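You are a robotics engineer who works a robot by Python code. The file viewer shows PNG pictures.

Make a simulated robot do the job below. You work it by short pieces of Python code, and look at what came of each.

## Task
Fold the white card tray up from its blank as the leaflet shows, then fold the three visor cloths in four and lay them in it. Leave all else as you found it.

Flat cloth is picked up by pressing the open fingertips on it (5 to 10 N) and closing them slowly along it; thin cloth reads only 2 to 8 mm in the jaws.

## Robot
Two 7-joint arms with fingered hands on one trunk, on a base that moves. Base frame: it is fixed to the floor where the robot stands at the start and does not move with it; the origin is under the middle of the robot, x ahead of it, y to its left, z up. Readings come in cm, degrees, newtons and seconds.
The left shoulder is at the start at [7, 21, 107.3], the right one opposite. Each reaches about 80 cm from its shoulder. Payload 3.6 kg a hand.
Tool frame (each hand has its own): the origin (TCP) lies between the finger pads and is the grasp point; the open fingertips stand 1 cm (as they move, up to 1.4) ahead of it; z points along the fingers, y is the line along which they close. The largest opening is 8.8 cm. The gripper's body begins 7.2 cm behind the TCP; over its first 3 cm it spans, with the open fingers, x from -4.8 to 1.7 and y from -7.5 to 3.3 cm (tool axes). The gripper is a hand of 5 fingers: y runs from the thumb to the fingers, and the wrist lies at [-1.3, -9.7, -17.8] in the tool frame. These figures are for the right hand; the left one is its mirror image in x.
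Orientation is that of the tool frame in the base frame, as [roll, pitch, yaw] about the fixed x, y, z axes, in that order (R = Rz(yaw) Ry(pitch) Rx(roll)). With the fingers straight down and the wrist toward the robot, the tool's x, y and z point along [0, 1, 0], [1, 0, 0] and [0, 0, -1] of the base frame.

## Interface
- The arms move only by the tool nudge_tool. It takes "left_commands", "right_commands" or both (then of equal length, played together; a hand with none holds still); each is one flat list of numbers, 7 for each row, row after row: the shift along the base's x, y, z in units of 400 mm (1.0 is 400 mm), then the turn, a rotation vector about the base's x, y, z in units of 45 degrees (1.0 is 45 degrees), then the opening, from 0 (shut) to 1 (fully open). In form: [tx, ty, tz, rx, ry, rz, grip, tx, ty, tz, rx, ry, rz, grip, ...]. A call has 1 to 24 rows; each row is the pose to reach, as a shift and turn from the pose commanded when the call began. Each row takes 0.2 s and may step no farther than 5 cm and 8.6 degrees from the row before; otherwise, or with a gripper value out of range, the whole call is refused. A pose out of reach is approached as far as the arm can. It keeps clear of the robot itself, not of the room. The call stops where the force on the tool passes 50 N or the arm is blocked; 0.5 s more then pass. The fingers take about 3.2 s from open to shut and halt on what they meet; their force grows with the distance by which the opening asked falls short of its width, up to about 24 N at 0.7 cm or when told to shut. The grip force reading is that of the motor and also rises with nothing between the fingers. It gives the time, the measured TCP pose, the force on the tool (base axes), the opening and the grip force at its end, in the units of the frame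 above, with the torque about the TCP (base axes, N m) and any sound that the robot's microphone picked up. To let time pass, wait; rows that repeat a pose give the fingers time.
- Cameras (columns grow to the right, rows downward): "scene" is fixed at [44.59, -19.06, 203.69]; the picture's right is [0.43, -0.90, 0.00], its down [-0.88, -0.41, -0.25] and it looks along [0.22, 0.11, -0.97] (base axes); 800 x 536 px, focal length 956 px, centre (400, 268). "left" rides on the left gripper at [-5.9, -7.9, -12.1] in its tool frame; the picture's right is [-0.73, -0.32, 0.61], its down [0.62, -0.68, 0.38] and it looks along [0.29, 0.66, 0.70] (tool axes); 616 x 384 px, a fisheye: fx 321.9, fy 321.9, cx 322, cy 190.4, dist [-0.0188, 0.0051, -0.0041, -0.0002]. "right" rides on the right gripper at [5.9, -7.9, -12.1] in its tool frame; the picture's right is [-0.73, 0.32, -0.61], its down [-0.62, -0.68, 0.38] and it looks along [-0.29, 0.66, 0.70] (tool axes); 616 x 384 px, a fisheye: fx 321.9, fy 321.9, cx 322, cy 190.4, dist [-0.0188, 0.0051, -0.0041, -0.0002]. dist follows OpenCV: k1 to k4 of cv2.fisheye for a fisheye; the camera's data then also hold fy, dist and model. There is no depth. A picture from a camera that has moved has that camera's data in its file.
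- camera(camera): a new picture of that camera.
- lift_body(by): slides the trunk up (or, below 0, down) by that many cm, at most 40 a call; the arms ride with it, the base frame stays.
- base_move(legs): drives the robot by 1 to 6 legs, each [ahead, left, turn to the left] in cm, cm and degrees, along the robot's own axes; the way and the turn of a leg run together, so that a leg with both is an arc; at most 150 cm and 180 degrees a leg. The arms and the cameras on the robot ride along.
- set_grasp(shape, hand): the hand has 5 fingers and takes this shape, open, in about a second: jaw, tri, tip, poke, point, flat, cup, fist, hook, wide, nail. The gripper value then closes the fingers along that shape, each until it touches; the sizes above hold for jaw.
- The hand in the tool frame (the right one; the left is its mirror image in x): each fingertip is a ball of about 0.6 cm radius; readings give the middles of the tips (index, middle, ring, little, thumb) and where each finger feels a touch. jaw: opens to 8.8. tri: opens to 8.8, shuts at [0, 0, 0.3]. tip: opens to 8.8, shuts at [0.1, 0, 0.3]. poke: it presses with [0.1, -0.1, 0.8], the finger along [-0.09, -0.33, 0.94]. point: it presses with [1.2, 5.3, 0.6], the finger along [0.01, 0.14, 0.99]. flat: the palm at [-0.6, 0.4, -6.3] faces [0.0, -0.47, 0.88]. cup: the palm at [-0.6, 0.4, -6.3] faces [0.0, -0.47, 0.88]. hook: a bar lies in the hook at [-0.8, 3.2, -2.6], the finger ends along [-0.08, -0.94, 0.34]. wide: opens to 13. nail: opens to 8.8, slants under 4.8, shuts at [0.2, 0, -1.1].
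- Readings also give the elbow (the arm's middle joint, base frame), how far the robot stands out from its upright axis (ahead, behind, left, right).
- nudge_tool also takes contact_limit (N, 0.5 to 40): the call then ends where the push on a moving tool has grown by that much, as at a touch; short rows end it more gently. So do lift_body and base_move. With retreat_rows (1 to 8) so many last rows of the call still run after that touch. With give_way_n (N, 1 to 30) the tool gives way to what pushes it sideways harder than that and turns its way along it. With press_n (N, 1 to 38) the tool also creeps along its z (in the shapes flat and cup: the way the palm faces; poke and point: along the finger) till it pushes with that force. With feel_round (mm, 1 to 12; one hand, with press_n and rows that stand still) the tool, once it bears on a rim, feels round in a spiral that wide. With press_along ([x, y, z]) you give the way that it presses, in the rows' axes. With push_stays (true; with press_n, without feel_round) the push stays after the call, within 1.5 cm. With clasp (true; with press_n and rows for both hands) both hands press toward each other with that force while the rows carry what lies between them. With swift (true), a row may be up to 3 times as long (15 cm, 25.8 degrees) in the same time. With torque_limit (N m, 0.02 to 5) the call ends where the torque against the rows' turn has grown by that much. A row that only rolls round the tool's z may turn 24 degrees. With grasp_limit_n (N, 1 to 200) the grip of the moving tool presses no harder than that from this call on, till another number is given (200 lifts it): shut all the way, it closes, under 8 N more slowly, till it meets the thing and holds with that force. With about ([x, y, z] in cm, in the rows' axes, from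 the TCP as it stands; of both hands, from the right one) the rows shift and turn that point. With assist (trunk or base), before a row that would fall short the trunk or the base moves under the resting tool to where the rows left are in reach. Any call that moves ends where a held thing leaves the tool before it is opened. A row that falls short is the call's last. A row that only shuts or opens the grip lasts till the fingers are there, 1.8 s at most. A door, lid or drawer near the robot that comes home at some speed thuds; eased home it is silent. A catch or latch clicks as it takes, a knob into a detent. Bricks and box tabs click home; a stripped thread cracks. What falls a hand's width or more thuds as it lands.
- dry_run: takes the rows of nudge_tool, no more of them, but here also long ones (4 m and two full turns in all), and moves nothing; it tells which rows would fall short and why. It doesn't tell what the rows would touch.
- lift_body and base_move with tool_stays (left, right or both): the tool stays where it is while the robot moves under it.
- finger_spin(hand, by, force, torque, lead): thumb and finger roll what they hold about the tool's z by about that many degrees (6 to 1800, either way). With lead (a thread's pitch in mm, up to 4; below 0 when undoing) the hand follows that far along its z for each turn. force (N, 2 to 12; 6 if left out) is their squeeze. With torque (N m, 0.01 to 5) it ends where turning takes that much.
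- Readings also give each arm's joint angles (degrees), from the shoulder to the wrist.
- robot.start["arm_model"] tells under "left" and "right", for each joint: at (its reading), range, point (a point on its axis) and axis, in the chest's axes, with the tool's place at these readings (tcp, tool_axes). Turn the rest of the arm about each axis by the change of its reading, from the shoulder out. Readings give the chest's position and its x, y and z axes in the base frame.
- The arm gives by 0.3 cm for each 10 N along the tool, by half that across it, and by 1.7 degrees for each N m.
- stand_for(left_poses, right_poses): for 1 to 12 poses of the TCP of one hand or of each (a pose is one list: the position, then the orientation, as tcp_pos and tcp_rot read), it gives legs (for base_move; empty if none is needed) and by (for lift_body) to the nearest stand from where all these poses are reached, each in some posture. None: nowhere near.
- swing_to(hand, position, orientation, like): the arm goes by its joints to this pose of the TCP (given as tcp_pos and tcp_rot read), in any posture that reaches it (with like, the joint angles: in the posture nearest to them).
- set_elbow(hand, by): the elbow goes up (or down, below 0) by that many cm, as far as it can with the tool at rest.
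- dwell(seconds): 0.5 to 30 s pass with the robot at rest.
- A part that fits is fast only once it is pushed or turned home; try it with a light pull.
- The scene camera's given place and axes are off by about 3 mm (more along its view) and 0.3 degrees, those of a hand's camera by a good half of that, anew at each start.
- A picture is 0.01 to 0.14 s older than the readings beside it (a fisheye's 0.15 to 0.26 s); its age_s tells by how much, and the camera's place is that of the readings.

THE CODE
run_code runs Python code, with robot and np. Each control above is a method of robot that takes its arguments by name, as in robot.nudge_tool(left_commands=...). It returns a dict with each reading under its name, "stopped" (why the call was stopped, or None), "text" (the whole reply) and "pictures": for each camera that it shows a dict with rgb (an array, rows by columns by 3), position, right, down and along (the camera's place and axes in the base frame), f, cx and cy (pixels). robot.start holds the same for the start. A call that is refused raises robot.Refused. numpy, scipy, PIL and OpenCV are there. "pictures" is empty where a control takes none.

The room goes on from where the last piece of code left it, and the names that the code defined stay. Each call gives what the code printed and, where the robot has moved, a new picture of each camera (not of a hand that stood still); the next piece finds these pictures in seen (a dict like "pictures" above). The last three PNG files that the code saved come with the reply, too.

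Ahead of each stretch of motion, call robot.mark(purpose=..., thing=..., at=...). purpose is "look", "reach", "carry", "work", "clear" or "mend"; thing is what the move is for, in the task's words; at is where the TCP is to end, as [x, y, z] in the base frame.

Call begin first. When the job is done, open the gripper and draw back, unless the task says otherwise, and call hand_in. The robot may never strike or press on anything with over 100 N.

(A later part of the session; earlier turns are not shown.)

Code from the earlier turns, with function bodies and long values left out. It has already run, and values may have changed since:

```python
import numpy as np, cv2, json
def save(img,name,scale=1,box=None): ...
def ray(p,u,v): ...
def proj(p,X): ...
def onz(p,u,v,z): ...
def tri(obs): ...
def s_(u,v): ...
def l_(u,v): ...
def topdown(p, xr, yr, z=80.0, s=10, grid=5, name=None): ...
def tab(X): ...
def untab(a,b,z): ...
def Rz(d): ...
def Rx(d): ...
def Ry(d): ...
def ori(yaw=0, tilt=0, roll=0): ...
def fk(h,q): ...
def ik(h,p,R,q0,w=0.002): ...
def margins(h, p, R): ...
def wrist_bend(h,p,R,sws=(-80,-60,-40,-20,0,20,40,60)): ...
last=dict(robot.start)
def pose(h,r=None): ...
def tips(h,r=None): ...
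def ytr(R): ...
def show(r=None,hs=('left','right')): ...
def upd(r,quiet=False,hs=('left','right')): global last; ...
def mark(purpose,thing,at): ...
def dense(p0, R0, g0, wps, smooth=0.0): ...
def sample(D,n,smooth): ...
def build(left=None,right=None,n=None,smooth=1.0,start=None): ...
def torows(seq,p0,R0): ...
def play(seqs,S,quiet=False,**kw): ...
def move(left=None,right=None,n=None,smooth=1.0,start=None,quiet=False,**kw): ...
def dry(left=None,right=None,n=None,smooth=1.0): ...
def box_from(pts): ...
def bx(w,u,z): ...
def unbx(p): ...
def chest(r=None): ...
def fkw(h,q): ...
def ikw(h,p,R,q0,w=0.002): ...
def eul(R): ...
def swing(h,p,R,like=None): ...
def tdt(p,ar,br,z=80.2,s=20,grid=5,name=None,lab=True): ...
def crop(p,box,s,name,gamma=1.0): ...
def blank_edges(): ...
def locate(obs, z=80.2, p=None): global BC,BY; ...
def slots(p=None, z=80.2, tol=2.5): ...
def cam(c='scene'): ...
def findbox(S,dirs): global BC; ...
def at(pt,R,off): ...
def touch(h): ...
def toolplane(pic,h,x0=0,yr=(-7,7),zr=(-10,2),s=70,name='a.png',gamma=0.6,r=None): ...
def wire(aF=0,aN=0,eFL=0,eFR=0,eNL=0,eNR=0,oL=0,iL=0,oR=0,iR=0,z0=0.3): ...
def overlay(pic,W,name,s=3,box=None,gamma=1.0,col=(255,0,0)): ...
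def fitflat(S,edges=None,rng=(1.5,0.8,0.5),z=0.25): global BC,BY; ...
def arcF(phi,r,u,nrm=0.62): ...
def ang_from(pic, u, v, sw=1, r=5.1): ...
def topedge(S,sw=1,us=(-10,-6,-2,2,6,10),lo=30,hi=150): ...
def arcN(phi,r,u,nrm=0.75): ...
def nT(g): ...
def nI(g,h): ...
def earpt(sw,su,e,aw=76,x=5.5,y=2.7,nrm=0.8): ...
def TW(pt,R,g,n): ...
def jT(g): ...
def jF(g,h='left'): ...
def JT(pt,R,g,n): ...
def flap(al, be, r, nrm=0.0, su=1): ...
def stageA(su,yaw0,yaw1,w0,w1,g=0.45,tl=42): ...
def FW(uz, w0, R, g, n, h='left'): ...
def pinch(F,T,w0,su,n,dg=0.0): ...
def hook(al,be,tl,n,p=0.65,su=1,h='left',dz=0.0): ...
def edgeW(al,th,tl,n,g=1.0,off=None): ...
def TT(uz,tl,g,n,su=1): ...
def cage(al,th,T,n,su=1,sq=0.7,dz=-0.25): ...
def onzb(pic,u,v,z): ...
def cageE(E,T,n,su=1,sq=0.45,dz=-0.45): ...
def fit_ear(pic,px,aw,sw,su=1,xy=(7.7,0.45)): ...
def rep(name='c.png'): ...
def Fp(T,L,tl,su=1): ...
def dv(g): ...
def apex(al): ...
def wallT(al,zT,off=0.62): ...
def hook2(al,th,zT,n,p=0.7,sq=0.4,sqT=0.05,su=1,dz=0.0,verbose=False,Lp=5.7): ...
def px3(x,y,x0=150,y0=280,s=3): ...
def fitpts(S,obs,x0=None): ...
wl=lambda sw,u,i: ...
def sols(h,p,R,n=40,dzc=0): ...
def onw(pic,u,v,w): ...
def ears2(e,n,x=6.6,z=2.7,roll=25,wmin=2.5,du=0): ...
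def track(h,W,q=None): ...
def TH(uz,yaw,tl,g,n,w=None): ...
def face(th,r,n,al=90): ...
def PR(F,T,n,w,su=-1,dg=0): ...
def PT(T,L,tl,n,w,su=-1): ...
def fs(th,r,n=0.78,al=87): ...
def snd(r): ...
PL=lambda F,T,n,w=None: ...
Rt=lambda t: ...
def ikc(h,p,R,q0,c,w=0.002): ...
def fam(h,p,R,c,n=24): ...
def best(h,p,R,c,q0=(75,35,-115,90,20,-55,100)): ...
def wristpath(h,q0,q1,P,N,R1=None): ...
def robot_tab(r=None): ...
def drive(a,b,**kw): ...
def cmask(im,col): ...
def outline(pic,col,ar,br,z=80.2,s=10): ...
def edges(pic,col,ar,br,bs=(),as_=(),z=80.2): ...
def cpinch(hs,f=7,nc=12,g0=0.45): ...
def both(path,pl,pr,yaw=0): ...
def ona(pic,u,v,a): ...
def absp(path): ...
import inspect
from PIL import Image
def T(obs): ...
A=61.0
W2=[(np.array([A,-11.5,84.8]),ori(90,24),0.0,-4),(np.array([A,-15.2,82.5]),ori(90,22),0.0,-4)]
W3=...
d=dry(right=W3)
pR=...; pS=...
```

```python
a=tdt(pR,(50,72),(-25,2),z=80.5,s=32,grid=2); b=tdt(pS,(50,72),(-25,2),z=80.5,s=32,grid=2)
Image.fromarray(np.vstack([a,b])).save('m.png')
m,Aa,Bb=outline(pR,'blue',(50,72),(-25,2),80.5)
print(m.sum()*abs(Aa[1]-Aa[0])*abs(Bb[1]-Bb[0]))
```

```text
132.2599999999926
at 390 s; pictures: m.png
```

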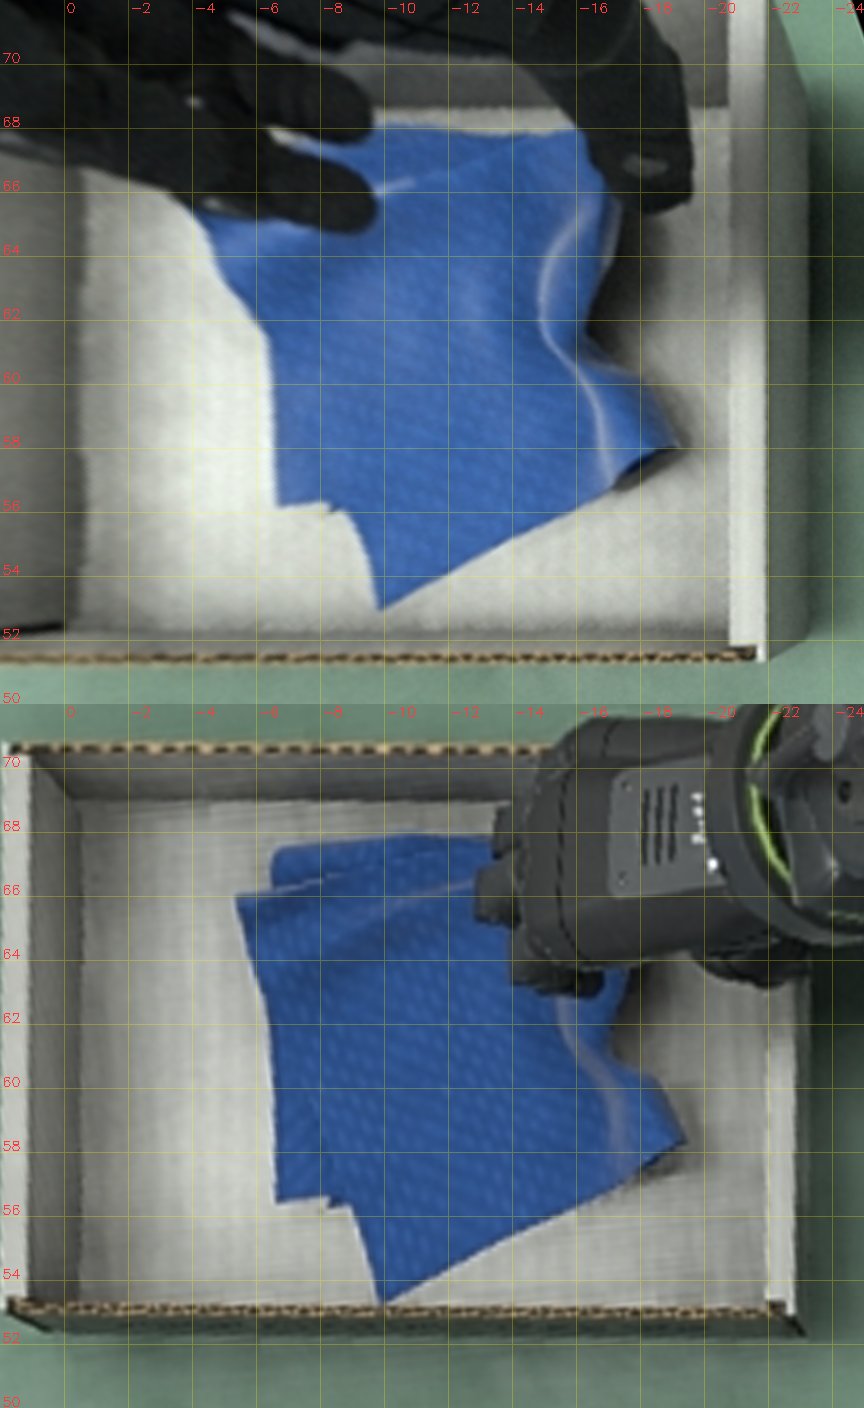

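```python
for rl in (10,-10): print(rl, np.round(ori(90,18,rl)[:,2],2))
rl=10 if ori(90,18,10)[0,2]<0 else -10
Rm=ori(90,18,rl); th=np.array([0.04,-2.6,0.32])
Pm=np.array([54.1,-10.8,81.8])-Rm@th
print(Pm)
for q in ([0.5,2.55,0.45],[-0.9,2.6,0.3],[-2.3,2.55,0.05],[-3.6,2.7,-1],[2,-2,-4],[2,2,-5],[2,-4,-7]): print(np.round(Pm+Rm@np.array(q),1))
Wm=[(np.array([57.5,-13.5,89.5]),ori(90,10,rl/2),0.45,-4),(Pm+[0.2,-0.3,3.0],Rm,0.45,-3),(Pm,Rm,0.45,-3)]
d=dry(right=Wm)
if d['text'].startswith('every'):
    mark('mend','blue visor cloth',Pm)
    r=move(right=Wm)
    print(np.round(tips('right'),2).tolist())
    pS=cam('scene'); pR=cam('right')
    crop(pS,(130,210,360,375),5,'s.png',0.8)
    crop(pR,(100,120,450,384),3,'r.png',0.7)
```

```text
10 [-0.17  0.3  -0.94]
-10 [ 0.17  0.3  -0.94]
[54.19495973 -8.42248979 82.89655272]
[53.6 -5.9 83.3]
[55.  -5.8 83.3]
[56.5 -5.9 83.3]
[57.9 -6.  84.1]
[ 52.9 -11.6  86.4]
[53.1 -8.1 88.5]
[ 53.4 -14.5  88.5]
10 rows: every row is in reach
right fingertips at the last pose, as now bent (base frame): [[52.3, 13.3, 83.5], [53.6, 14.0, 83.3], [54.8, 14.4, 83.2], [56.2, 14.9, 84.1], [54.4, 8.9, 81.8]]
t 392.4 stopped None | robot [7.78, 10.68, 20.6] chest z 122.36
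  * right joints allow a turn about the tool's z of [240.0, -70.0]
  right [54.15 -8.45 82.94] [90.  18.3 10.4] F [-0.8 -1.4 -0.3] w 3.81 gf 0.2 elb [ 39. -35. 114.] q [72, 49, -113, 83, -24, 48, 79]
[[53.56, -5.95, 83.58], [55.02, -5.81, 83.28], [56.42, -5.82, 83.34], [57.92, -5.88, 84.06], [54.1, -10.82, 81.9]]
at 392 s; pictures: scene, right, s.png, r.png
```

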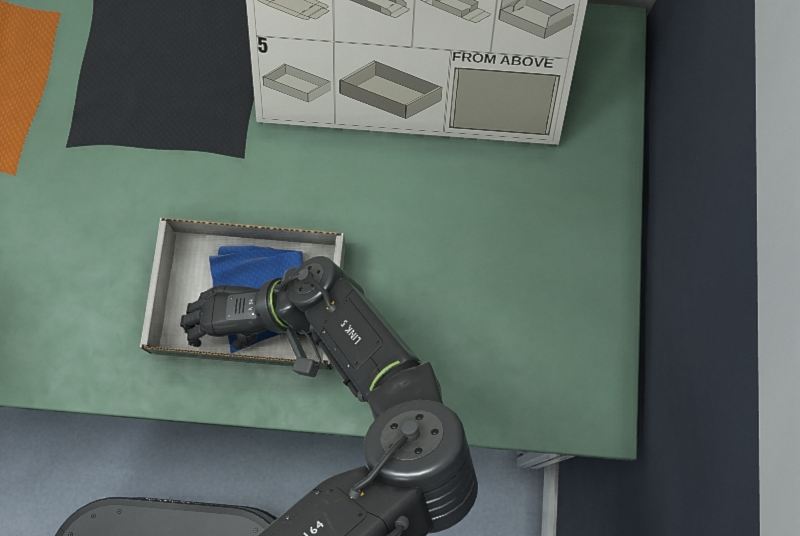

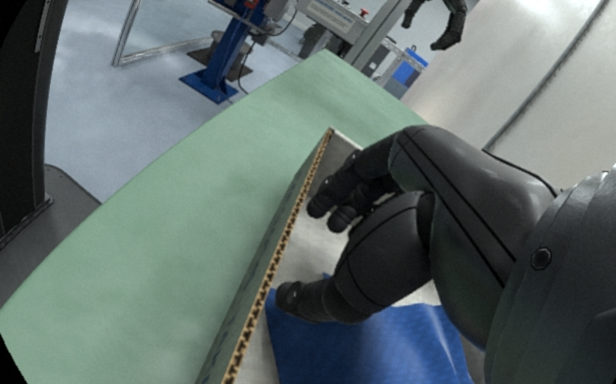

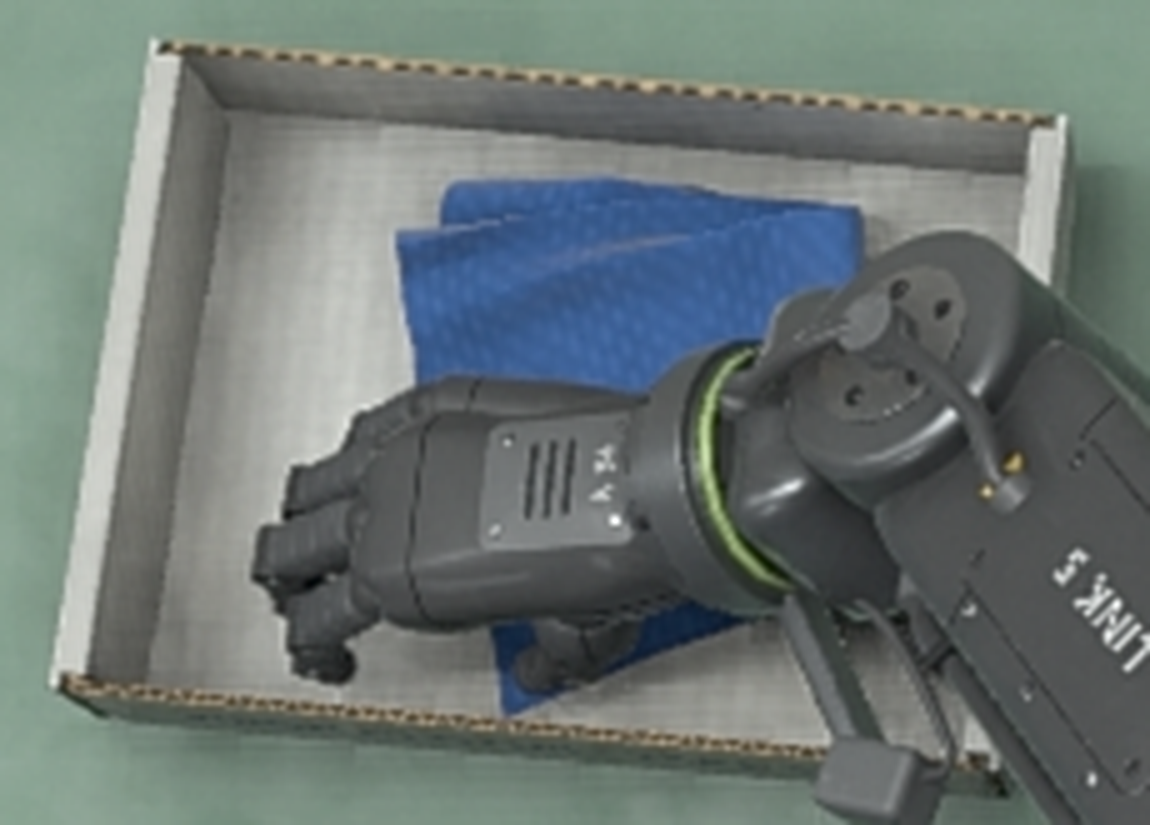

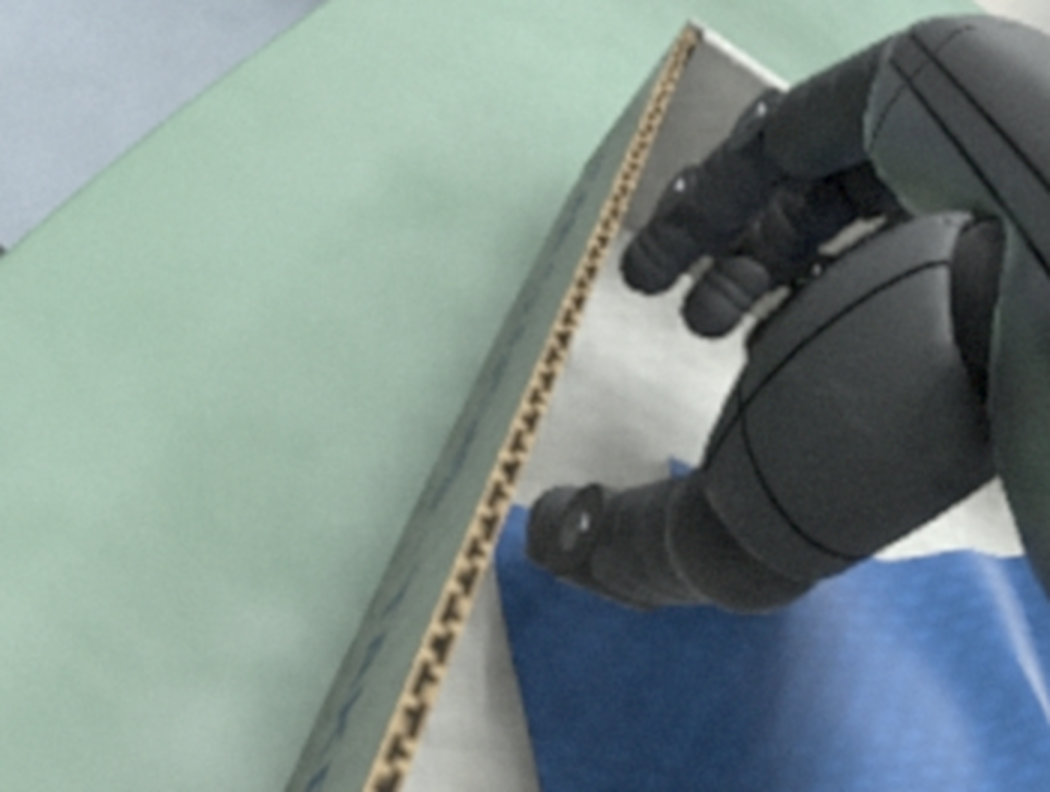

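```python
p0,R0=pose('right')
r=move(right=[(p0+[0,0,-0.6],Rm,0.45,-2),(p0+[0,0,-0.6],Rm,0.45,-4),(p0+[1.4,2.2,-0.6],Rm,0.45,-6),(p0+[1.4,2.2,-0.6],Rm,0.45,-1)],press_n=2,press_along=[0,0,-1],smooth=0)
touch('right'); print(np.round(tips('right'),2).tolist())
pS=cam('scene'); pR=cam('right')
crop(pS,(130,210,360,375),5,'s.png',0.8)
crop(pR,(100,120,450,384),3,'r.png',0.7)
```

```text
t 395.7 stopped None | robot [7.78, 10.68, 20.6] chest z 122.36
  * right joints allow a turn about the tool's z of [240.0, -60.0]
  right [55.55 -6.22 82.14] [90.2 17.7  9.8] F [-0.6 -1.7  1.5] w 3.97 gf 0.0 elb [ 40. -33. 114.] q [71, 44, -113, 79, -24, 47, 80]
  no touch
[[54.95, -3.71, 82.75], [56.42, -3.57, 82.46], [57.81, -3.59, 82.53], [59.31, -3.64, 83.27], [55.61, -8.6, 81.15]]
at 396 s; pictures: scene, right, s.png, r.png
```

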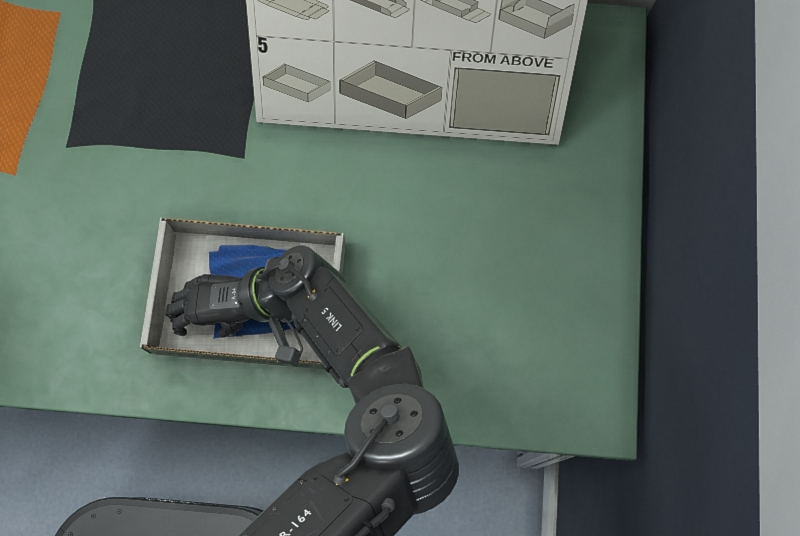

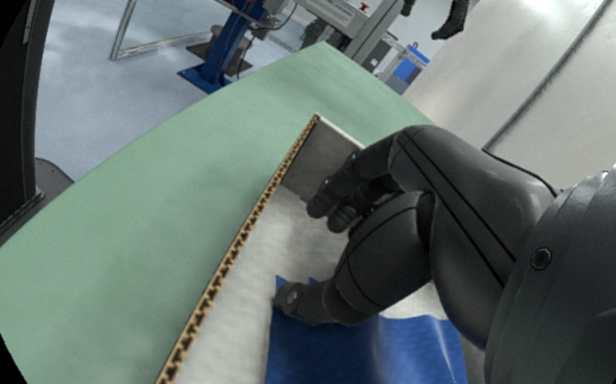

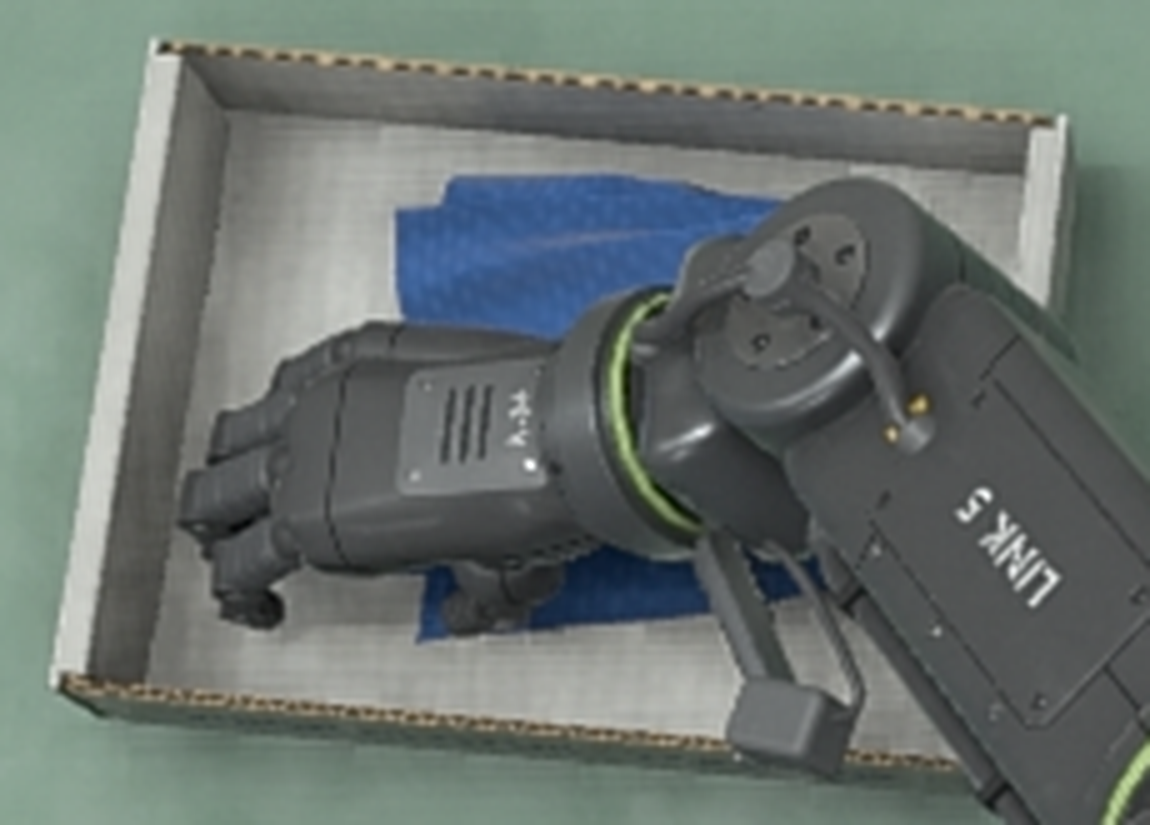

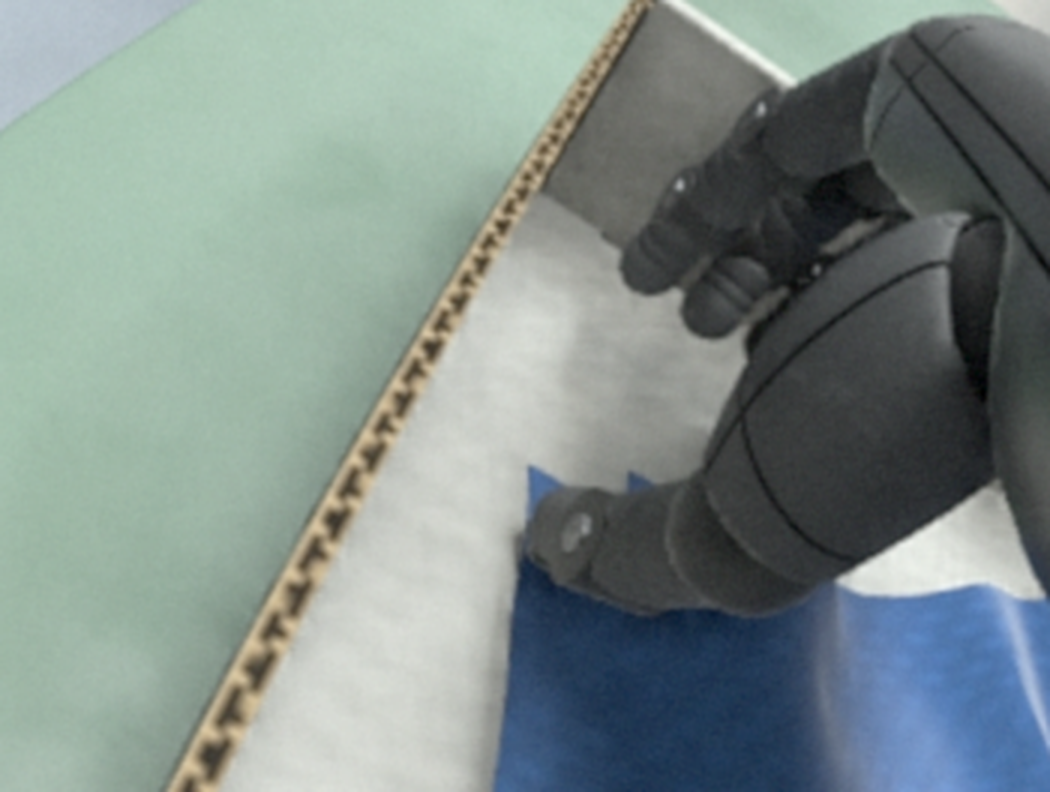

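```python
c=chest()[0]; print(c)
for p in [(70,-3.3,94),(76,-3.3,94),(78,-3.3,93)]:
    print(p,best('right',p,ori(0,0),c,(83,16,-128,101,30,-62,116)),best('left',(p[0],13.7,p[2]),ori(0,0),c,(83,16,-128,101,30,-62,116)))
for cc in [(22,6,122.3),(25,6,122.3),(25,6,115),(27,6,118)]:
    print(cc,best('right',(92.5,-3.3,81),ori(0,0),np.array(cc),(83,16,-128,101,30,-62,116)),best('left',(92.5,13.7,81),ori(0,0),np.array(cc),(83,16,-128,101,30,-62,116)))
# leaflet: left edge and right edge in the scene picture are parallel lines of constant b
def tb(X): return np.round(tab(np.array(X)),1)
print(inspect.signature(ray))
print(onz(pS,257,122,80.3), onz(pS,558,143,80.3))
crop(pS,(0,0,330,190),4,'s.png',0.7)
```

```text
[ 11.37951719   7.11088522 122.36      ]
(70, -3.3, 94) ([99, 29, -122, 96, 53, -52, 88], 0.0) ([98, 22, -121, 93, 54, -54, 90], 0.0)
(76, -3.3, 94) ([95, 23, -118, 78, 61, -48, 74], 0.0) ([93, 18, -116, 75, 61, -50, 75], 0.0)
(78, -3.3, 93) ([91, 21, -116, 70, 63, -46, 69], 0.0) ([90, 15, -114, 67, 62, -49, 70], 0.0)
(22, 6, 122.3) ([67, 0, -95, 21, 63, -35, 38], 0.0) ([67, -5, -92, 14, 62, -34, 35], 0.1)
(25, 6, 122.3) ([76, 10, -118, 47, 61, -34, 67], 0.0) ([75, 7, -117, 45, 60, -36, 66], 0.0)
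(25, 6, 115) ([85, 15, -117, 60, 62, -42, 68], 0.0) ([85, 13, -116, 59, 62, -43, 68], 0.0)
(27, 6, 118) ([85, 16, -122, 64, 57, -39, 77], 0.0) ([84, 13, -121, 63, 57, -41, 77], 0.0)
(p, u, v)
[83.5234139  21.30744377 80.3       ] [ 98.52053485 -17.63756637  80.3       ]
at 396 s; pictures: s.png
```

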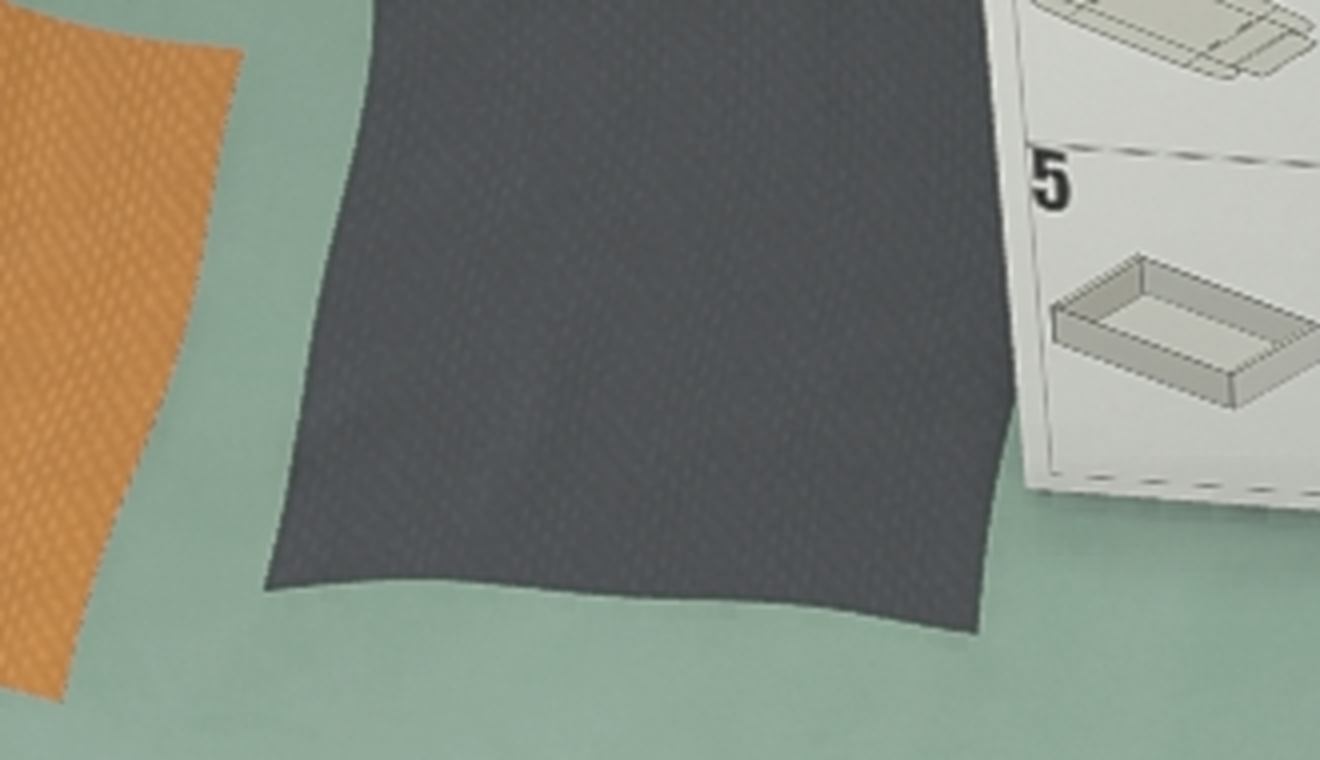

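```python
p0,R0=pose('right'); q0=last['right_joint angles']
lift=(p0+[0.5,-0.3,5.5],Rm,0.45,-3)
qa,_=ikw('right',lift[0],lift[1],np.array(q0,float),0.01); print(qa.round(0))
out=wristpath('right',qa,(95,23,-118,78,61,-48,74),[lift[0],(58.5,-6,91.5),(66,-4.5,94),(76,-3.0,94)],16,ori(0,0))
WR=[lift]+[(o[0],o[1],0.45,-1) for o in out]
for o in out: print(np.round(o[0],1),o[2].round(0),np.round(o[1][:,2],2))
WL=[(np.array([66,21,95.5]),ori(-5,0),0.45,-10),(np.array([76,14.0,94]),ori(0,0),0.45,-9)]
d=dry(left=WL,right=WR)
```

```text
[  79.   48. -114.   86.  -25.   49.   86.]
[56.8 -6.4 88.8] [  80.   51. -115.   89.  -20.   43.   86.] [-0.13  0.36 -0.92]
[57.6 -6.2 90. ] [  82.   53. -116.   93.  -14.   36.   85.] [-0.08  0.41 -0.91]
[58.3 -6.  91.2] [  83.   55. -117.   96.   -9.   30.   84.] [-0.03  0.45 -0.89]
[59.5 -5.8 91.8] [  84.   56. -118.   98.   -4.   24.   83.] [ 0.01  0.47 -0.88]
[60.8 -5.5 92.3] [  85.   56. -119.   99.    2.   18.   82.] [ 0.04  0.47 -0.88]
[62.2 -5.3 92.7] [  86.   55. -119.  101.    7.   12.   82.] [ 0.07  0.46 -0.88]
[63.5 -5.  93.2] [  88.   54. -120.  101.   13.    6.   81.] [ 0.1   0.45 -0.89]
[64.8 -4.7 93.6] [  89.   52. -120.  102.   18.    0.   80.] [ 0.12  0.42 -0.9 ]
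[66.2 -4.5 94. ] [  91.   51. -120.  102.   23.   -6.   79.] [ 0.13  0.39 -0.91]
[67.6 -4.3 94. ] [  92.   48. -120.  101.   29.  -12.   79.] [ 0.13  0.35 -0.93]
[69.  -4.1 94. ] [  93.   45. -120.  100.   34.  -18.   78.] [ 0.13  0.29 -0.95]
[70.4 -3.8 94. ] [  94.   41. -120.   97.   39.  -24.   77.] [ 0.12  0.23 -0.97]
[71.8 -3.6 94. ] [  95.   37. -120.   94.   45.  -30.   76.] [ 0.1   0.17 -0.98]
[73.2 -3.4 94. ] [  95.   33. -119.   90.   50.  -36.   76.] [ 0.07  0.11 -0.99]
[74.6 -3.2 94. ] [  95.   28. -119.   85.   56.  -42.   75.] [ 0.04  0.05 -1.  ]
[76. -3. 94.] [  95.   23. -118.   78.   61.  -48.   74.] [-0. -0. -1.]
19 rows: every row is in reach
left fingertips at the last pose, as now bent (base frame): [[68.8, 40.4, 93.7], [68.2, 41.7, 93.6], [67.8, 43.0, 94.0], [67.6, 44.3, 95.0], [63.8, 39.0, 93.7]]
right fingertips at the last pose, as now bent (base frame): [[74.3, 25.3, 93.6], [75.0, 23.9, 93.6], [75.4, 22.7, 93.8], [76.1, 21.5, 94.9], [69.8, 22.9, 93.7]]
at 396 s; pictures: scene
```

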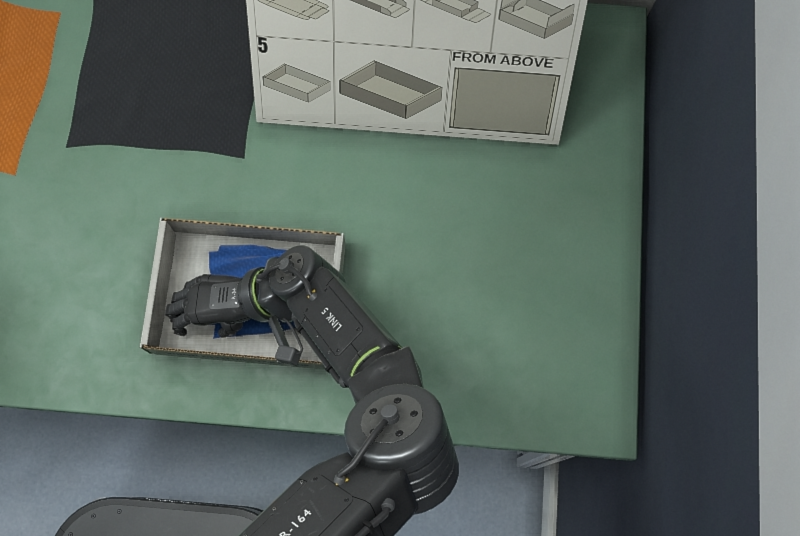

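```python
mark('clear','blue visor cloth',(62,-5.3,92.7))
r=move(left=[(np.array([65,22,95.5]),ori(-5,0),0.45,-9)],right=WR[:7])
pS=cam('scene'); pR=cam('right'); pL=cam('left')
a=tdt(pR,(50,72),(-25,2),z=80.5,s=32,grid=2)
Image.fromarray(a).save('m.png')
```

```text
t 398.9 stopped None | robot [7.78, 10.68, 20.6] chest z 122.41
  * left joints allow a turn about the tool's z of [30.0, -100.0]
  * right joints allow a turn about the tool's z of [210.0, -360.0]
  left [65.02 22.1  95.44] [-4.9 -0.   0.1] F [-0.3  0.  -0.8] w 3.81 gf 0.1 elb [ 42.  48. 125.] q [99, 44, -118, 112, 47, -55, 82]
  right [62.15 -5.29 92.63] [49.2 24.7 14.4] F [-1.3 -1.5 -0.4] w 4.0 gf 0.0 elb [ 36. -38. 118.] q [79, 57, -110, 101, -14, 12, 100]
at 399 s; pictures: scene, right, left, m.png
```

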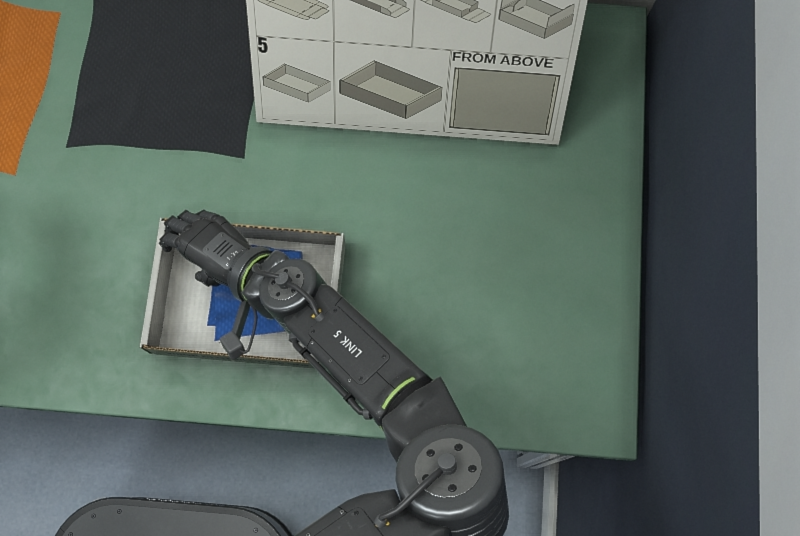

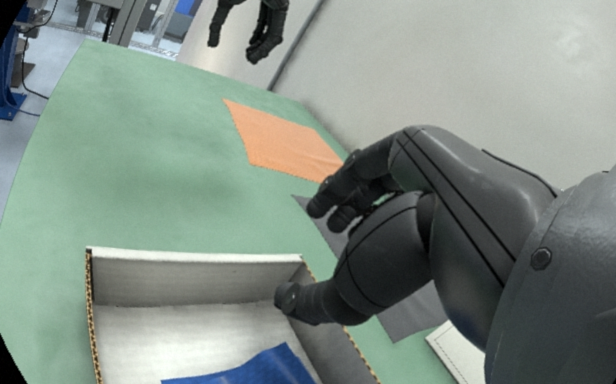

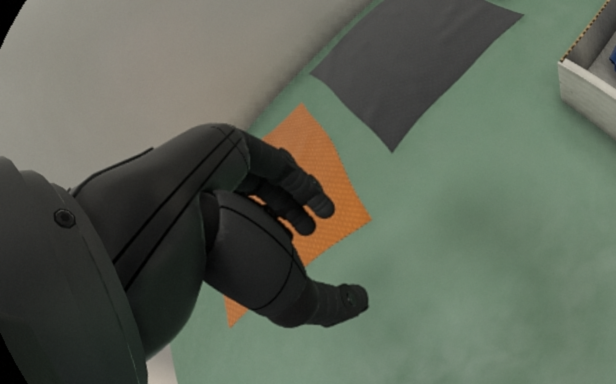

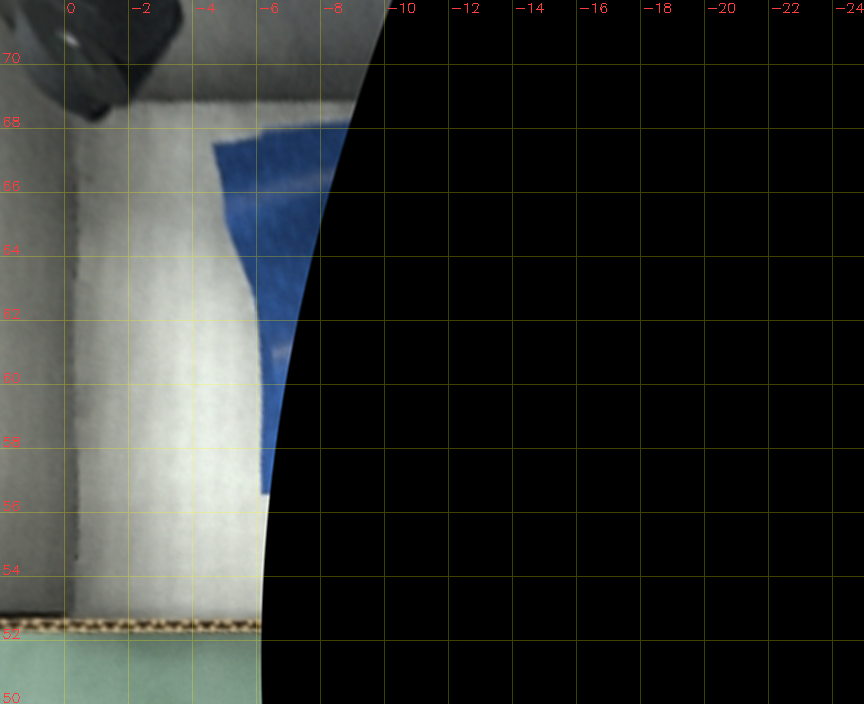

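```python
p0,R0=pose('right'); q0=last['right_joint angles']
out=wristpath('right',q0,(95,23,-118,78,61,-48,74),[p0,(66,-4.5,94),(76,-3.0,94)],11,ori(0,0))
WR=[(o[0],o[1],0.45,-1) for o in out]
WL=[(np.array([76,14.0,94]),ori(0,0),0.45,-11)]
d=dry(left=WL,right=WR)
if d['text'].startswith('every'):
    mark('reach','black visor cloth',(92.5,-3,81.6))
    r=move(left=WL,right=WR)
    pS=cam('scene'); pR=cam('right'); pL=cam('left')
    Image.fromarray(np.vstack([pL['rgb'],pR['rgb']])).resize((924,1152)).save('h.png')
```

```text
11 rows: every row is in reach
left fingertips at the last pose, as now bent (base frame): [[68.8, 40.2, 93.7], [68.2, 41.6, 93.6], [67.8, 42.9, 94.0], [67.6, 44.2, 95.0], [63.8, 38.9, 93.7]]
right fingertips at the last pose, as now bent (base frame): [[74.3, 25.3, 93.7], [75.0, 23.9, 93.7], [75.4, 22.7, 93.9], [76.1, 21.6, 95.0], [69.7, 23.0, 93.8]]
t 401.8 stopped None | robot [7.78, 10.68, 20.6] chest z 122.32
  * left joints allow a turn about the tool's z of [90.0, -70.0]
  * right joints allow a turn about the tool's z of [70.0, -20.0]
  left [76.01 13.97 94.07] [-0.1  0.   0. ] F [-0.5 -0.  -0.6] w 3.81 gf 0.0 elb [ 48.  36. 122.] q [92, 20, -114, 76, 59, -52, 75]
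  right [75.99 -2.95 94.  ] [-0.1 -0.1  0. ] F [-0.8 -0.5  0. ] w 4.0 gf 0.2 elb [ 48. -20. 129.] q [106, 15, -139, 79, 71, -36, 84]
at 402 s; pictures: scene, right, left, h.png
```

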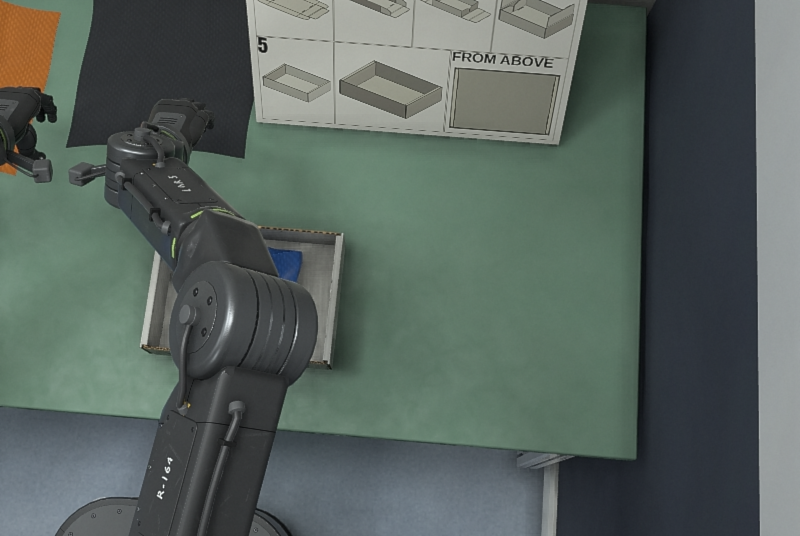

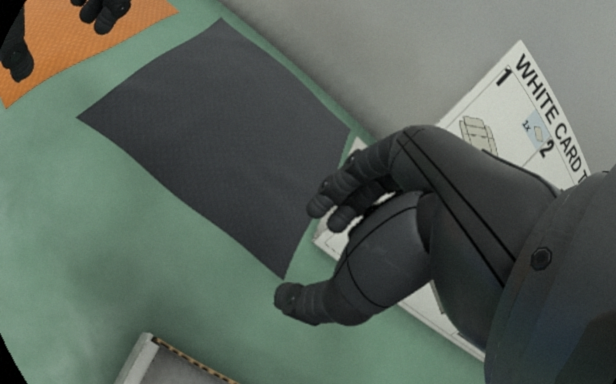

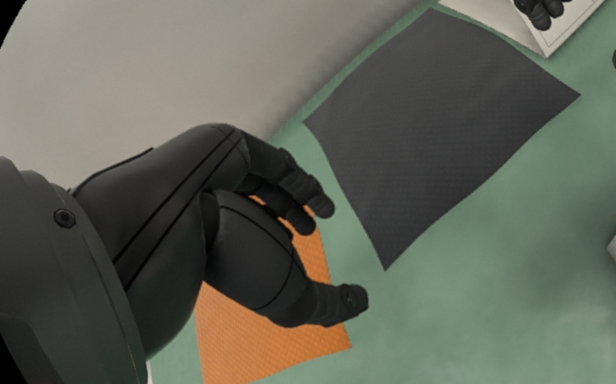

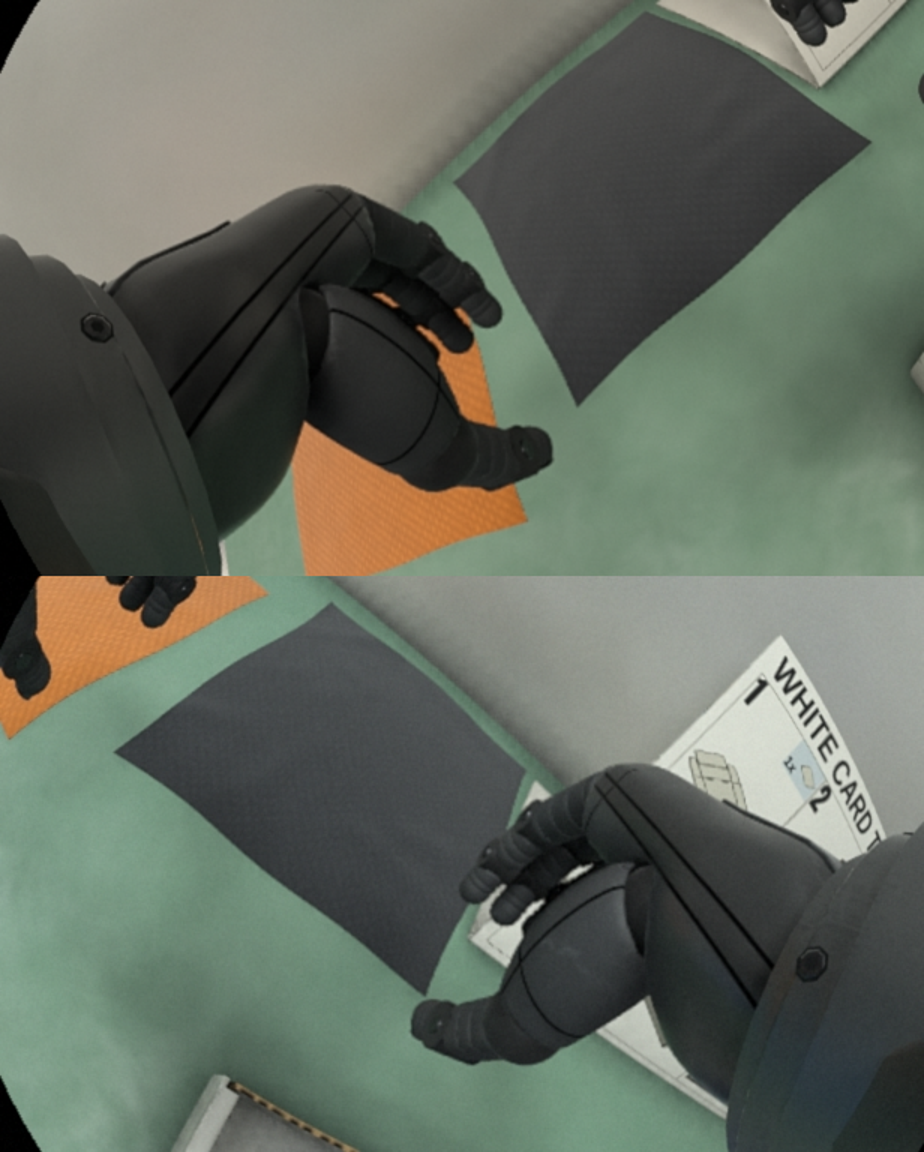

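```python
a=tdt(pL,(76,110),(-14,22),s=20,grid=2); b=tdt(pR,(76,110),(-14,22),s=20,grid=2)
Image.fromarray(np.hstack([a,b])).save('m.png')
def t3(obs):
    X,e=tri(obs); return np.round(tab(X),2),e
print('corners')
print(t3([(pL,384.5,270),(pR,76.5,117.5),(pS,66.5,147.5)]))
print(t3([(pL,581,95),(pR,284,279),(pS,244.5,158)]))
print(t3([(pL,302.5,121.5),(pR,221.5,17.5)]))
print(t3([(pL,431,8),(pR,351,129)]))
print('leaflet')
print(t3([(pL,546,57),(pR,313,240),(pS,257,122)]))
print(t3([(pL,438,3),(pR,357,137)]))
for a_ in (96,98,100,102,104): print(a_, np.round(ona(pR,520,39,a_),1))
for pic in (pL,pR): edges(pic,'black',(76,108),(-9,19),bs=(-6,-3,0,4,8,11,13.7),as_=(82,86,90,92.5,95,100,103))
```

```text
corners
(array([80.3 , 16.91, 79.05]), [0.16, 0.04, 0.16])
(array([80.36, -8.32, 80.26]), [0.07, 0.14, 0.08])
(array([106.45,  17.26,  79.22]), [0.14, 0.14])
(array([104.61,  -7.68,  80.76]), [0.04, 0.04])
leaflet
(array([85.77, -9.38, 80.62]), [0.17, 0.21, 0.23])
(array([105.03,  -9.28,  80.29]), [0.13, 0.13])
96 [ 96.   -7.4 106.4]
98 [ 98.   -8.1 106.4]
100 [100.   -8.9 106.4]
102 [102.   -9.6 106.4]
104 [104.  -10.3 106.4]
  b -6 a from 80.6 to 106.1 mid 93.35
  b -3 a from 80.9 to 106.1 mid 93.5
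  b 0 a from 80.9 to 106.4 mid 93.65
  b 4 a from 80.8 to 106.8 mid 93.8
  b 8 a from 80.7 to 106.5 mid 93.6
  b 11 a from 80.7 to 106.0 mid 93.35
  b 13.7 a from 80.4 to 105.7 mid 93.05
  a 82 b from -8.4 to 16.6 mid 4.1
  a 86 b from -8.4 to 16.6 mid 4.1
  a 90 b from -8.8 to 16.7 mid 3.95
  a 92.5 b from -8.9 to 16.7 mid 3.9
  a 95 b from -8.9 to 16.6 mid 3.85
  a 100 b from -8.6 to 16.4 mid 3.9
  a 103 b from -8.4 to 16.8 mid 4.2
  b -6 a from 80.6 to 105.1 mid 92.85
  b -3 a from 80.9 to 105.1 mid 93.0
  b 0 a from 80.9 to 105.4 mid 93.15
  b 4 a from 80.8 to 105.7 mid 93.25
  b 8 a from 80.8 to 105.4 mid 93.1
  b 11 a from 80.7 to 105.0 mid 92.85
  b 13.7 a from 80.3 to 104.6 mid 92.45
  a 82 b from -8.0 to 16.2 mid 4.1
  a 86 b from -7.9 to 16.2 mid 4.15
  a 90 b from -8.9 to 16.4 mid 3.75
  a 92.5 b from -8.9 to 16.3 mid 3.7
  a 95 b from -8.9 to 16.2 mid 3.65
  a 100 b from -8.1 to 16.1 mid 4.0
  a 103 b from -7.8 to 16.5 mid 4.35
at 402 s; pictures: m.png
```

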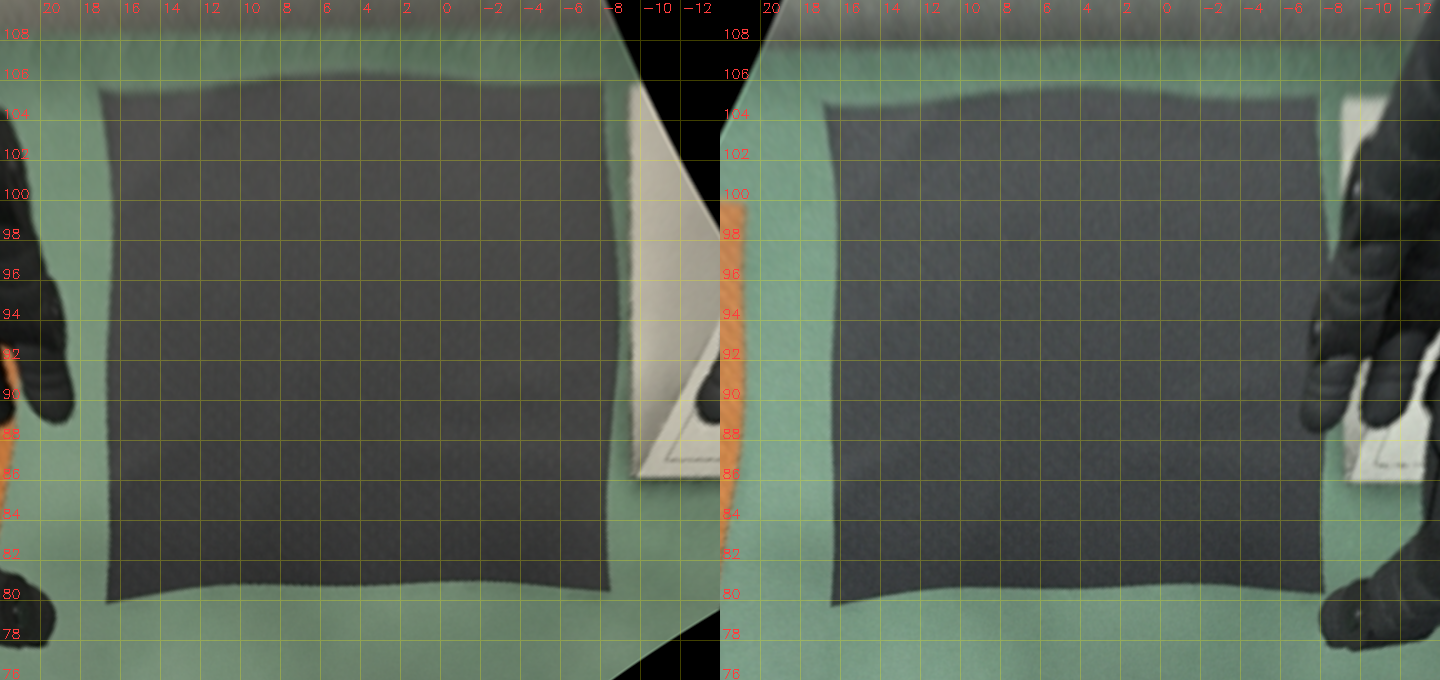

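```python
print([l for l in last['text'].split('\n') if 'stands' in l or 'ahead' in l][:3])
r=drive(25.5,7.25)
pS=cam('scene'); pR=cam('right'); pL=cam('left')
a=tdt(pL,(76,110),(-14,22),s=20,grid=2); b=tdt(pR,(76,110),(-14,22),s=20,grid=2)
Image.fromarray(np.hstack([a,b])).save('m.png')
for pic in (pL,pR): edges(pic,'black',(76,108),(-9,19),bs=(-6,-3,0,4,8,11,13.7),as_=(82,92.5,103))
```

```text
['stands out: [70.0, 27.0, 36.0, 35.0]']
t 403.8 stopped None | robot [21.41, 15.61, 20.5] chest z 122.32
  left [90.57 13.97 93.93] [-0.1 -0.1  0. ] F [-0.7  0.2 -0.4] w 3.81 gf 0.0 elb [ 62.  36. 122.] q [92, 19, -114, 76, 59, -52, 75]
  right [90.59 -2.91 93.88] [-0.1 -0.2  0. ] F [-0.7 -0.6  0.5] w 4.0 gf 0.1 elb [ 62. -20. 129.] q [106, 15, -139, 79, 71, -36, 84]
SOUND []
(array([25.53328279,  7.07895966]), -0.10000000000000142)
  b -6 a from 76.1 to 105.7 mid 90.9
  b -3 a from 76.1 to 105.7 mid 90.9
  b 0 a from 76.1 to 106.0 mid 91.05
  b 4 a from 76.1 to 106.3 mid 91.2
  b 8 a from 76.1 to 106.0 mid 91.05
  b 11 a from 76.1 to 105.6 mid 90.85
  b 13.7 a from 76.1 to 105.3 mid 90.7
  a 82 b from -8.9 to 19.0 mid 5.05
  a 92.5 b from -8.9 to 16.6 mid 3.85
  a 103 b from -8.2 to 16.6 mid 4.2
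  b -6 a from 76.1 to 105.3 mid 90.7
  b -3 a from 76.1 to 105.2 mid 90.65
  b 0 a from 76.1 to 105.5 mid 90.8
  b 4 a from 76.1 to 105.8 mid 90.95
  b 8 a from 81.0 to 105.5 mid 93.25
  b 11 a from 76.1 to 105.1 mid 90.6
  b 13.7 a from 76.1 to 104.9 mid 90.5
  a 82 b from -8.9 to 19.0 mid 5.05
  a 92.5 b from -8.9 to 16.3 mid 3.7
  a 103 b from -7.9 to 16.4 mid 4.25
at 404 s; pictures: scene, right, left, m.png
```

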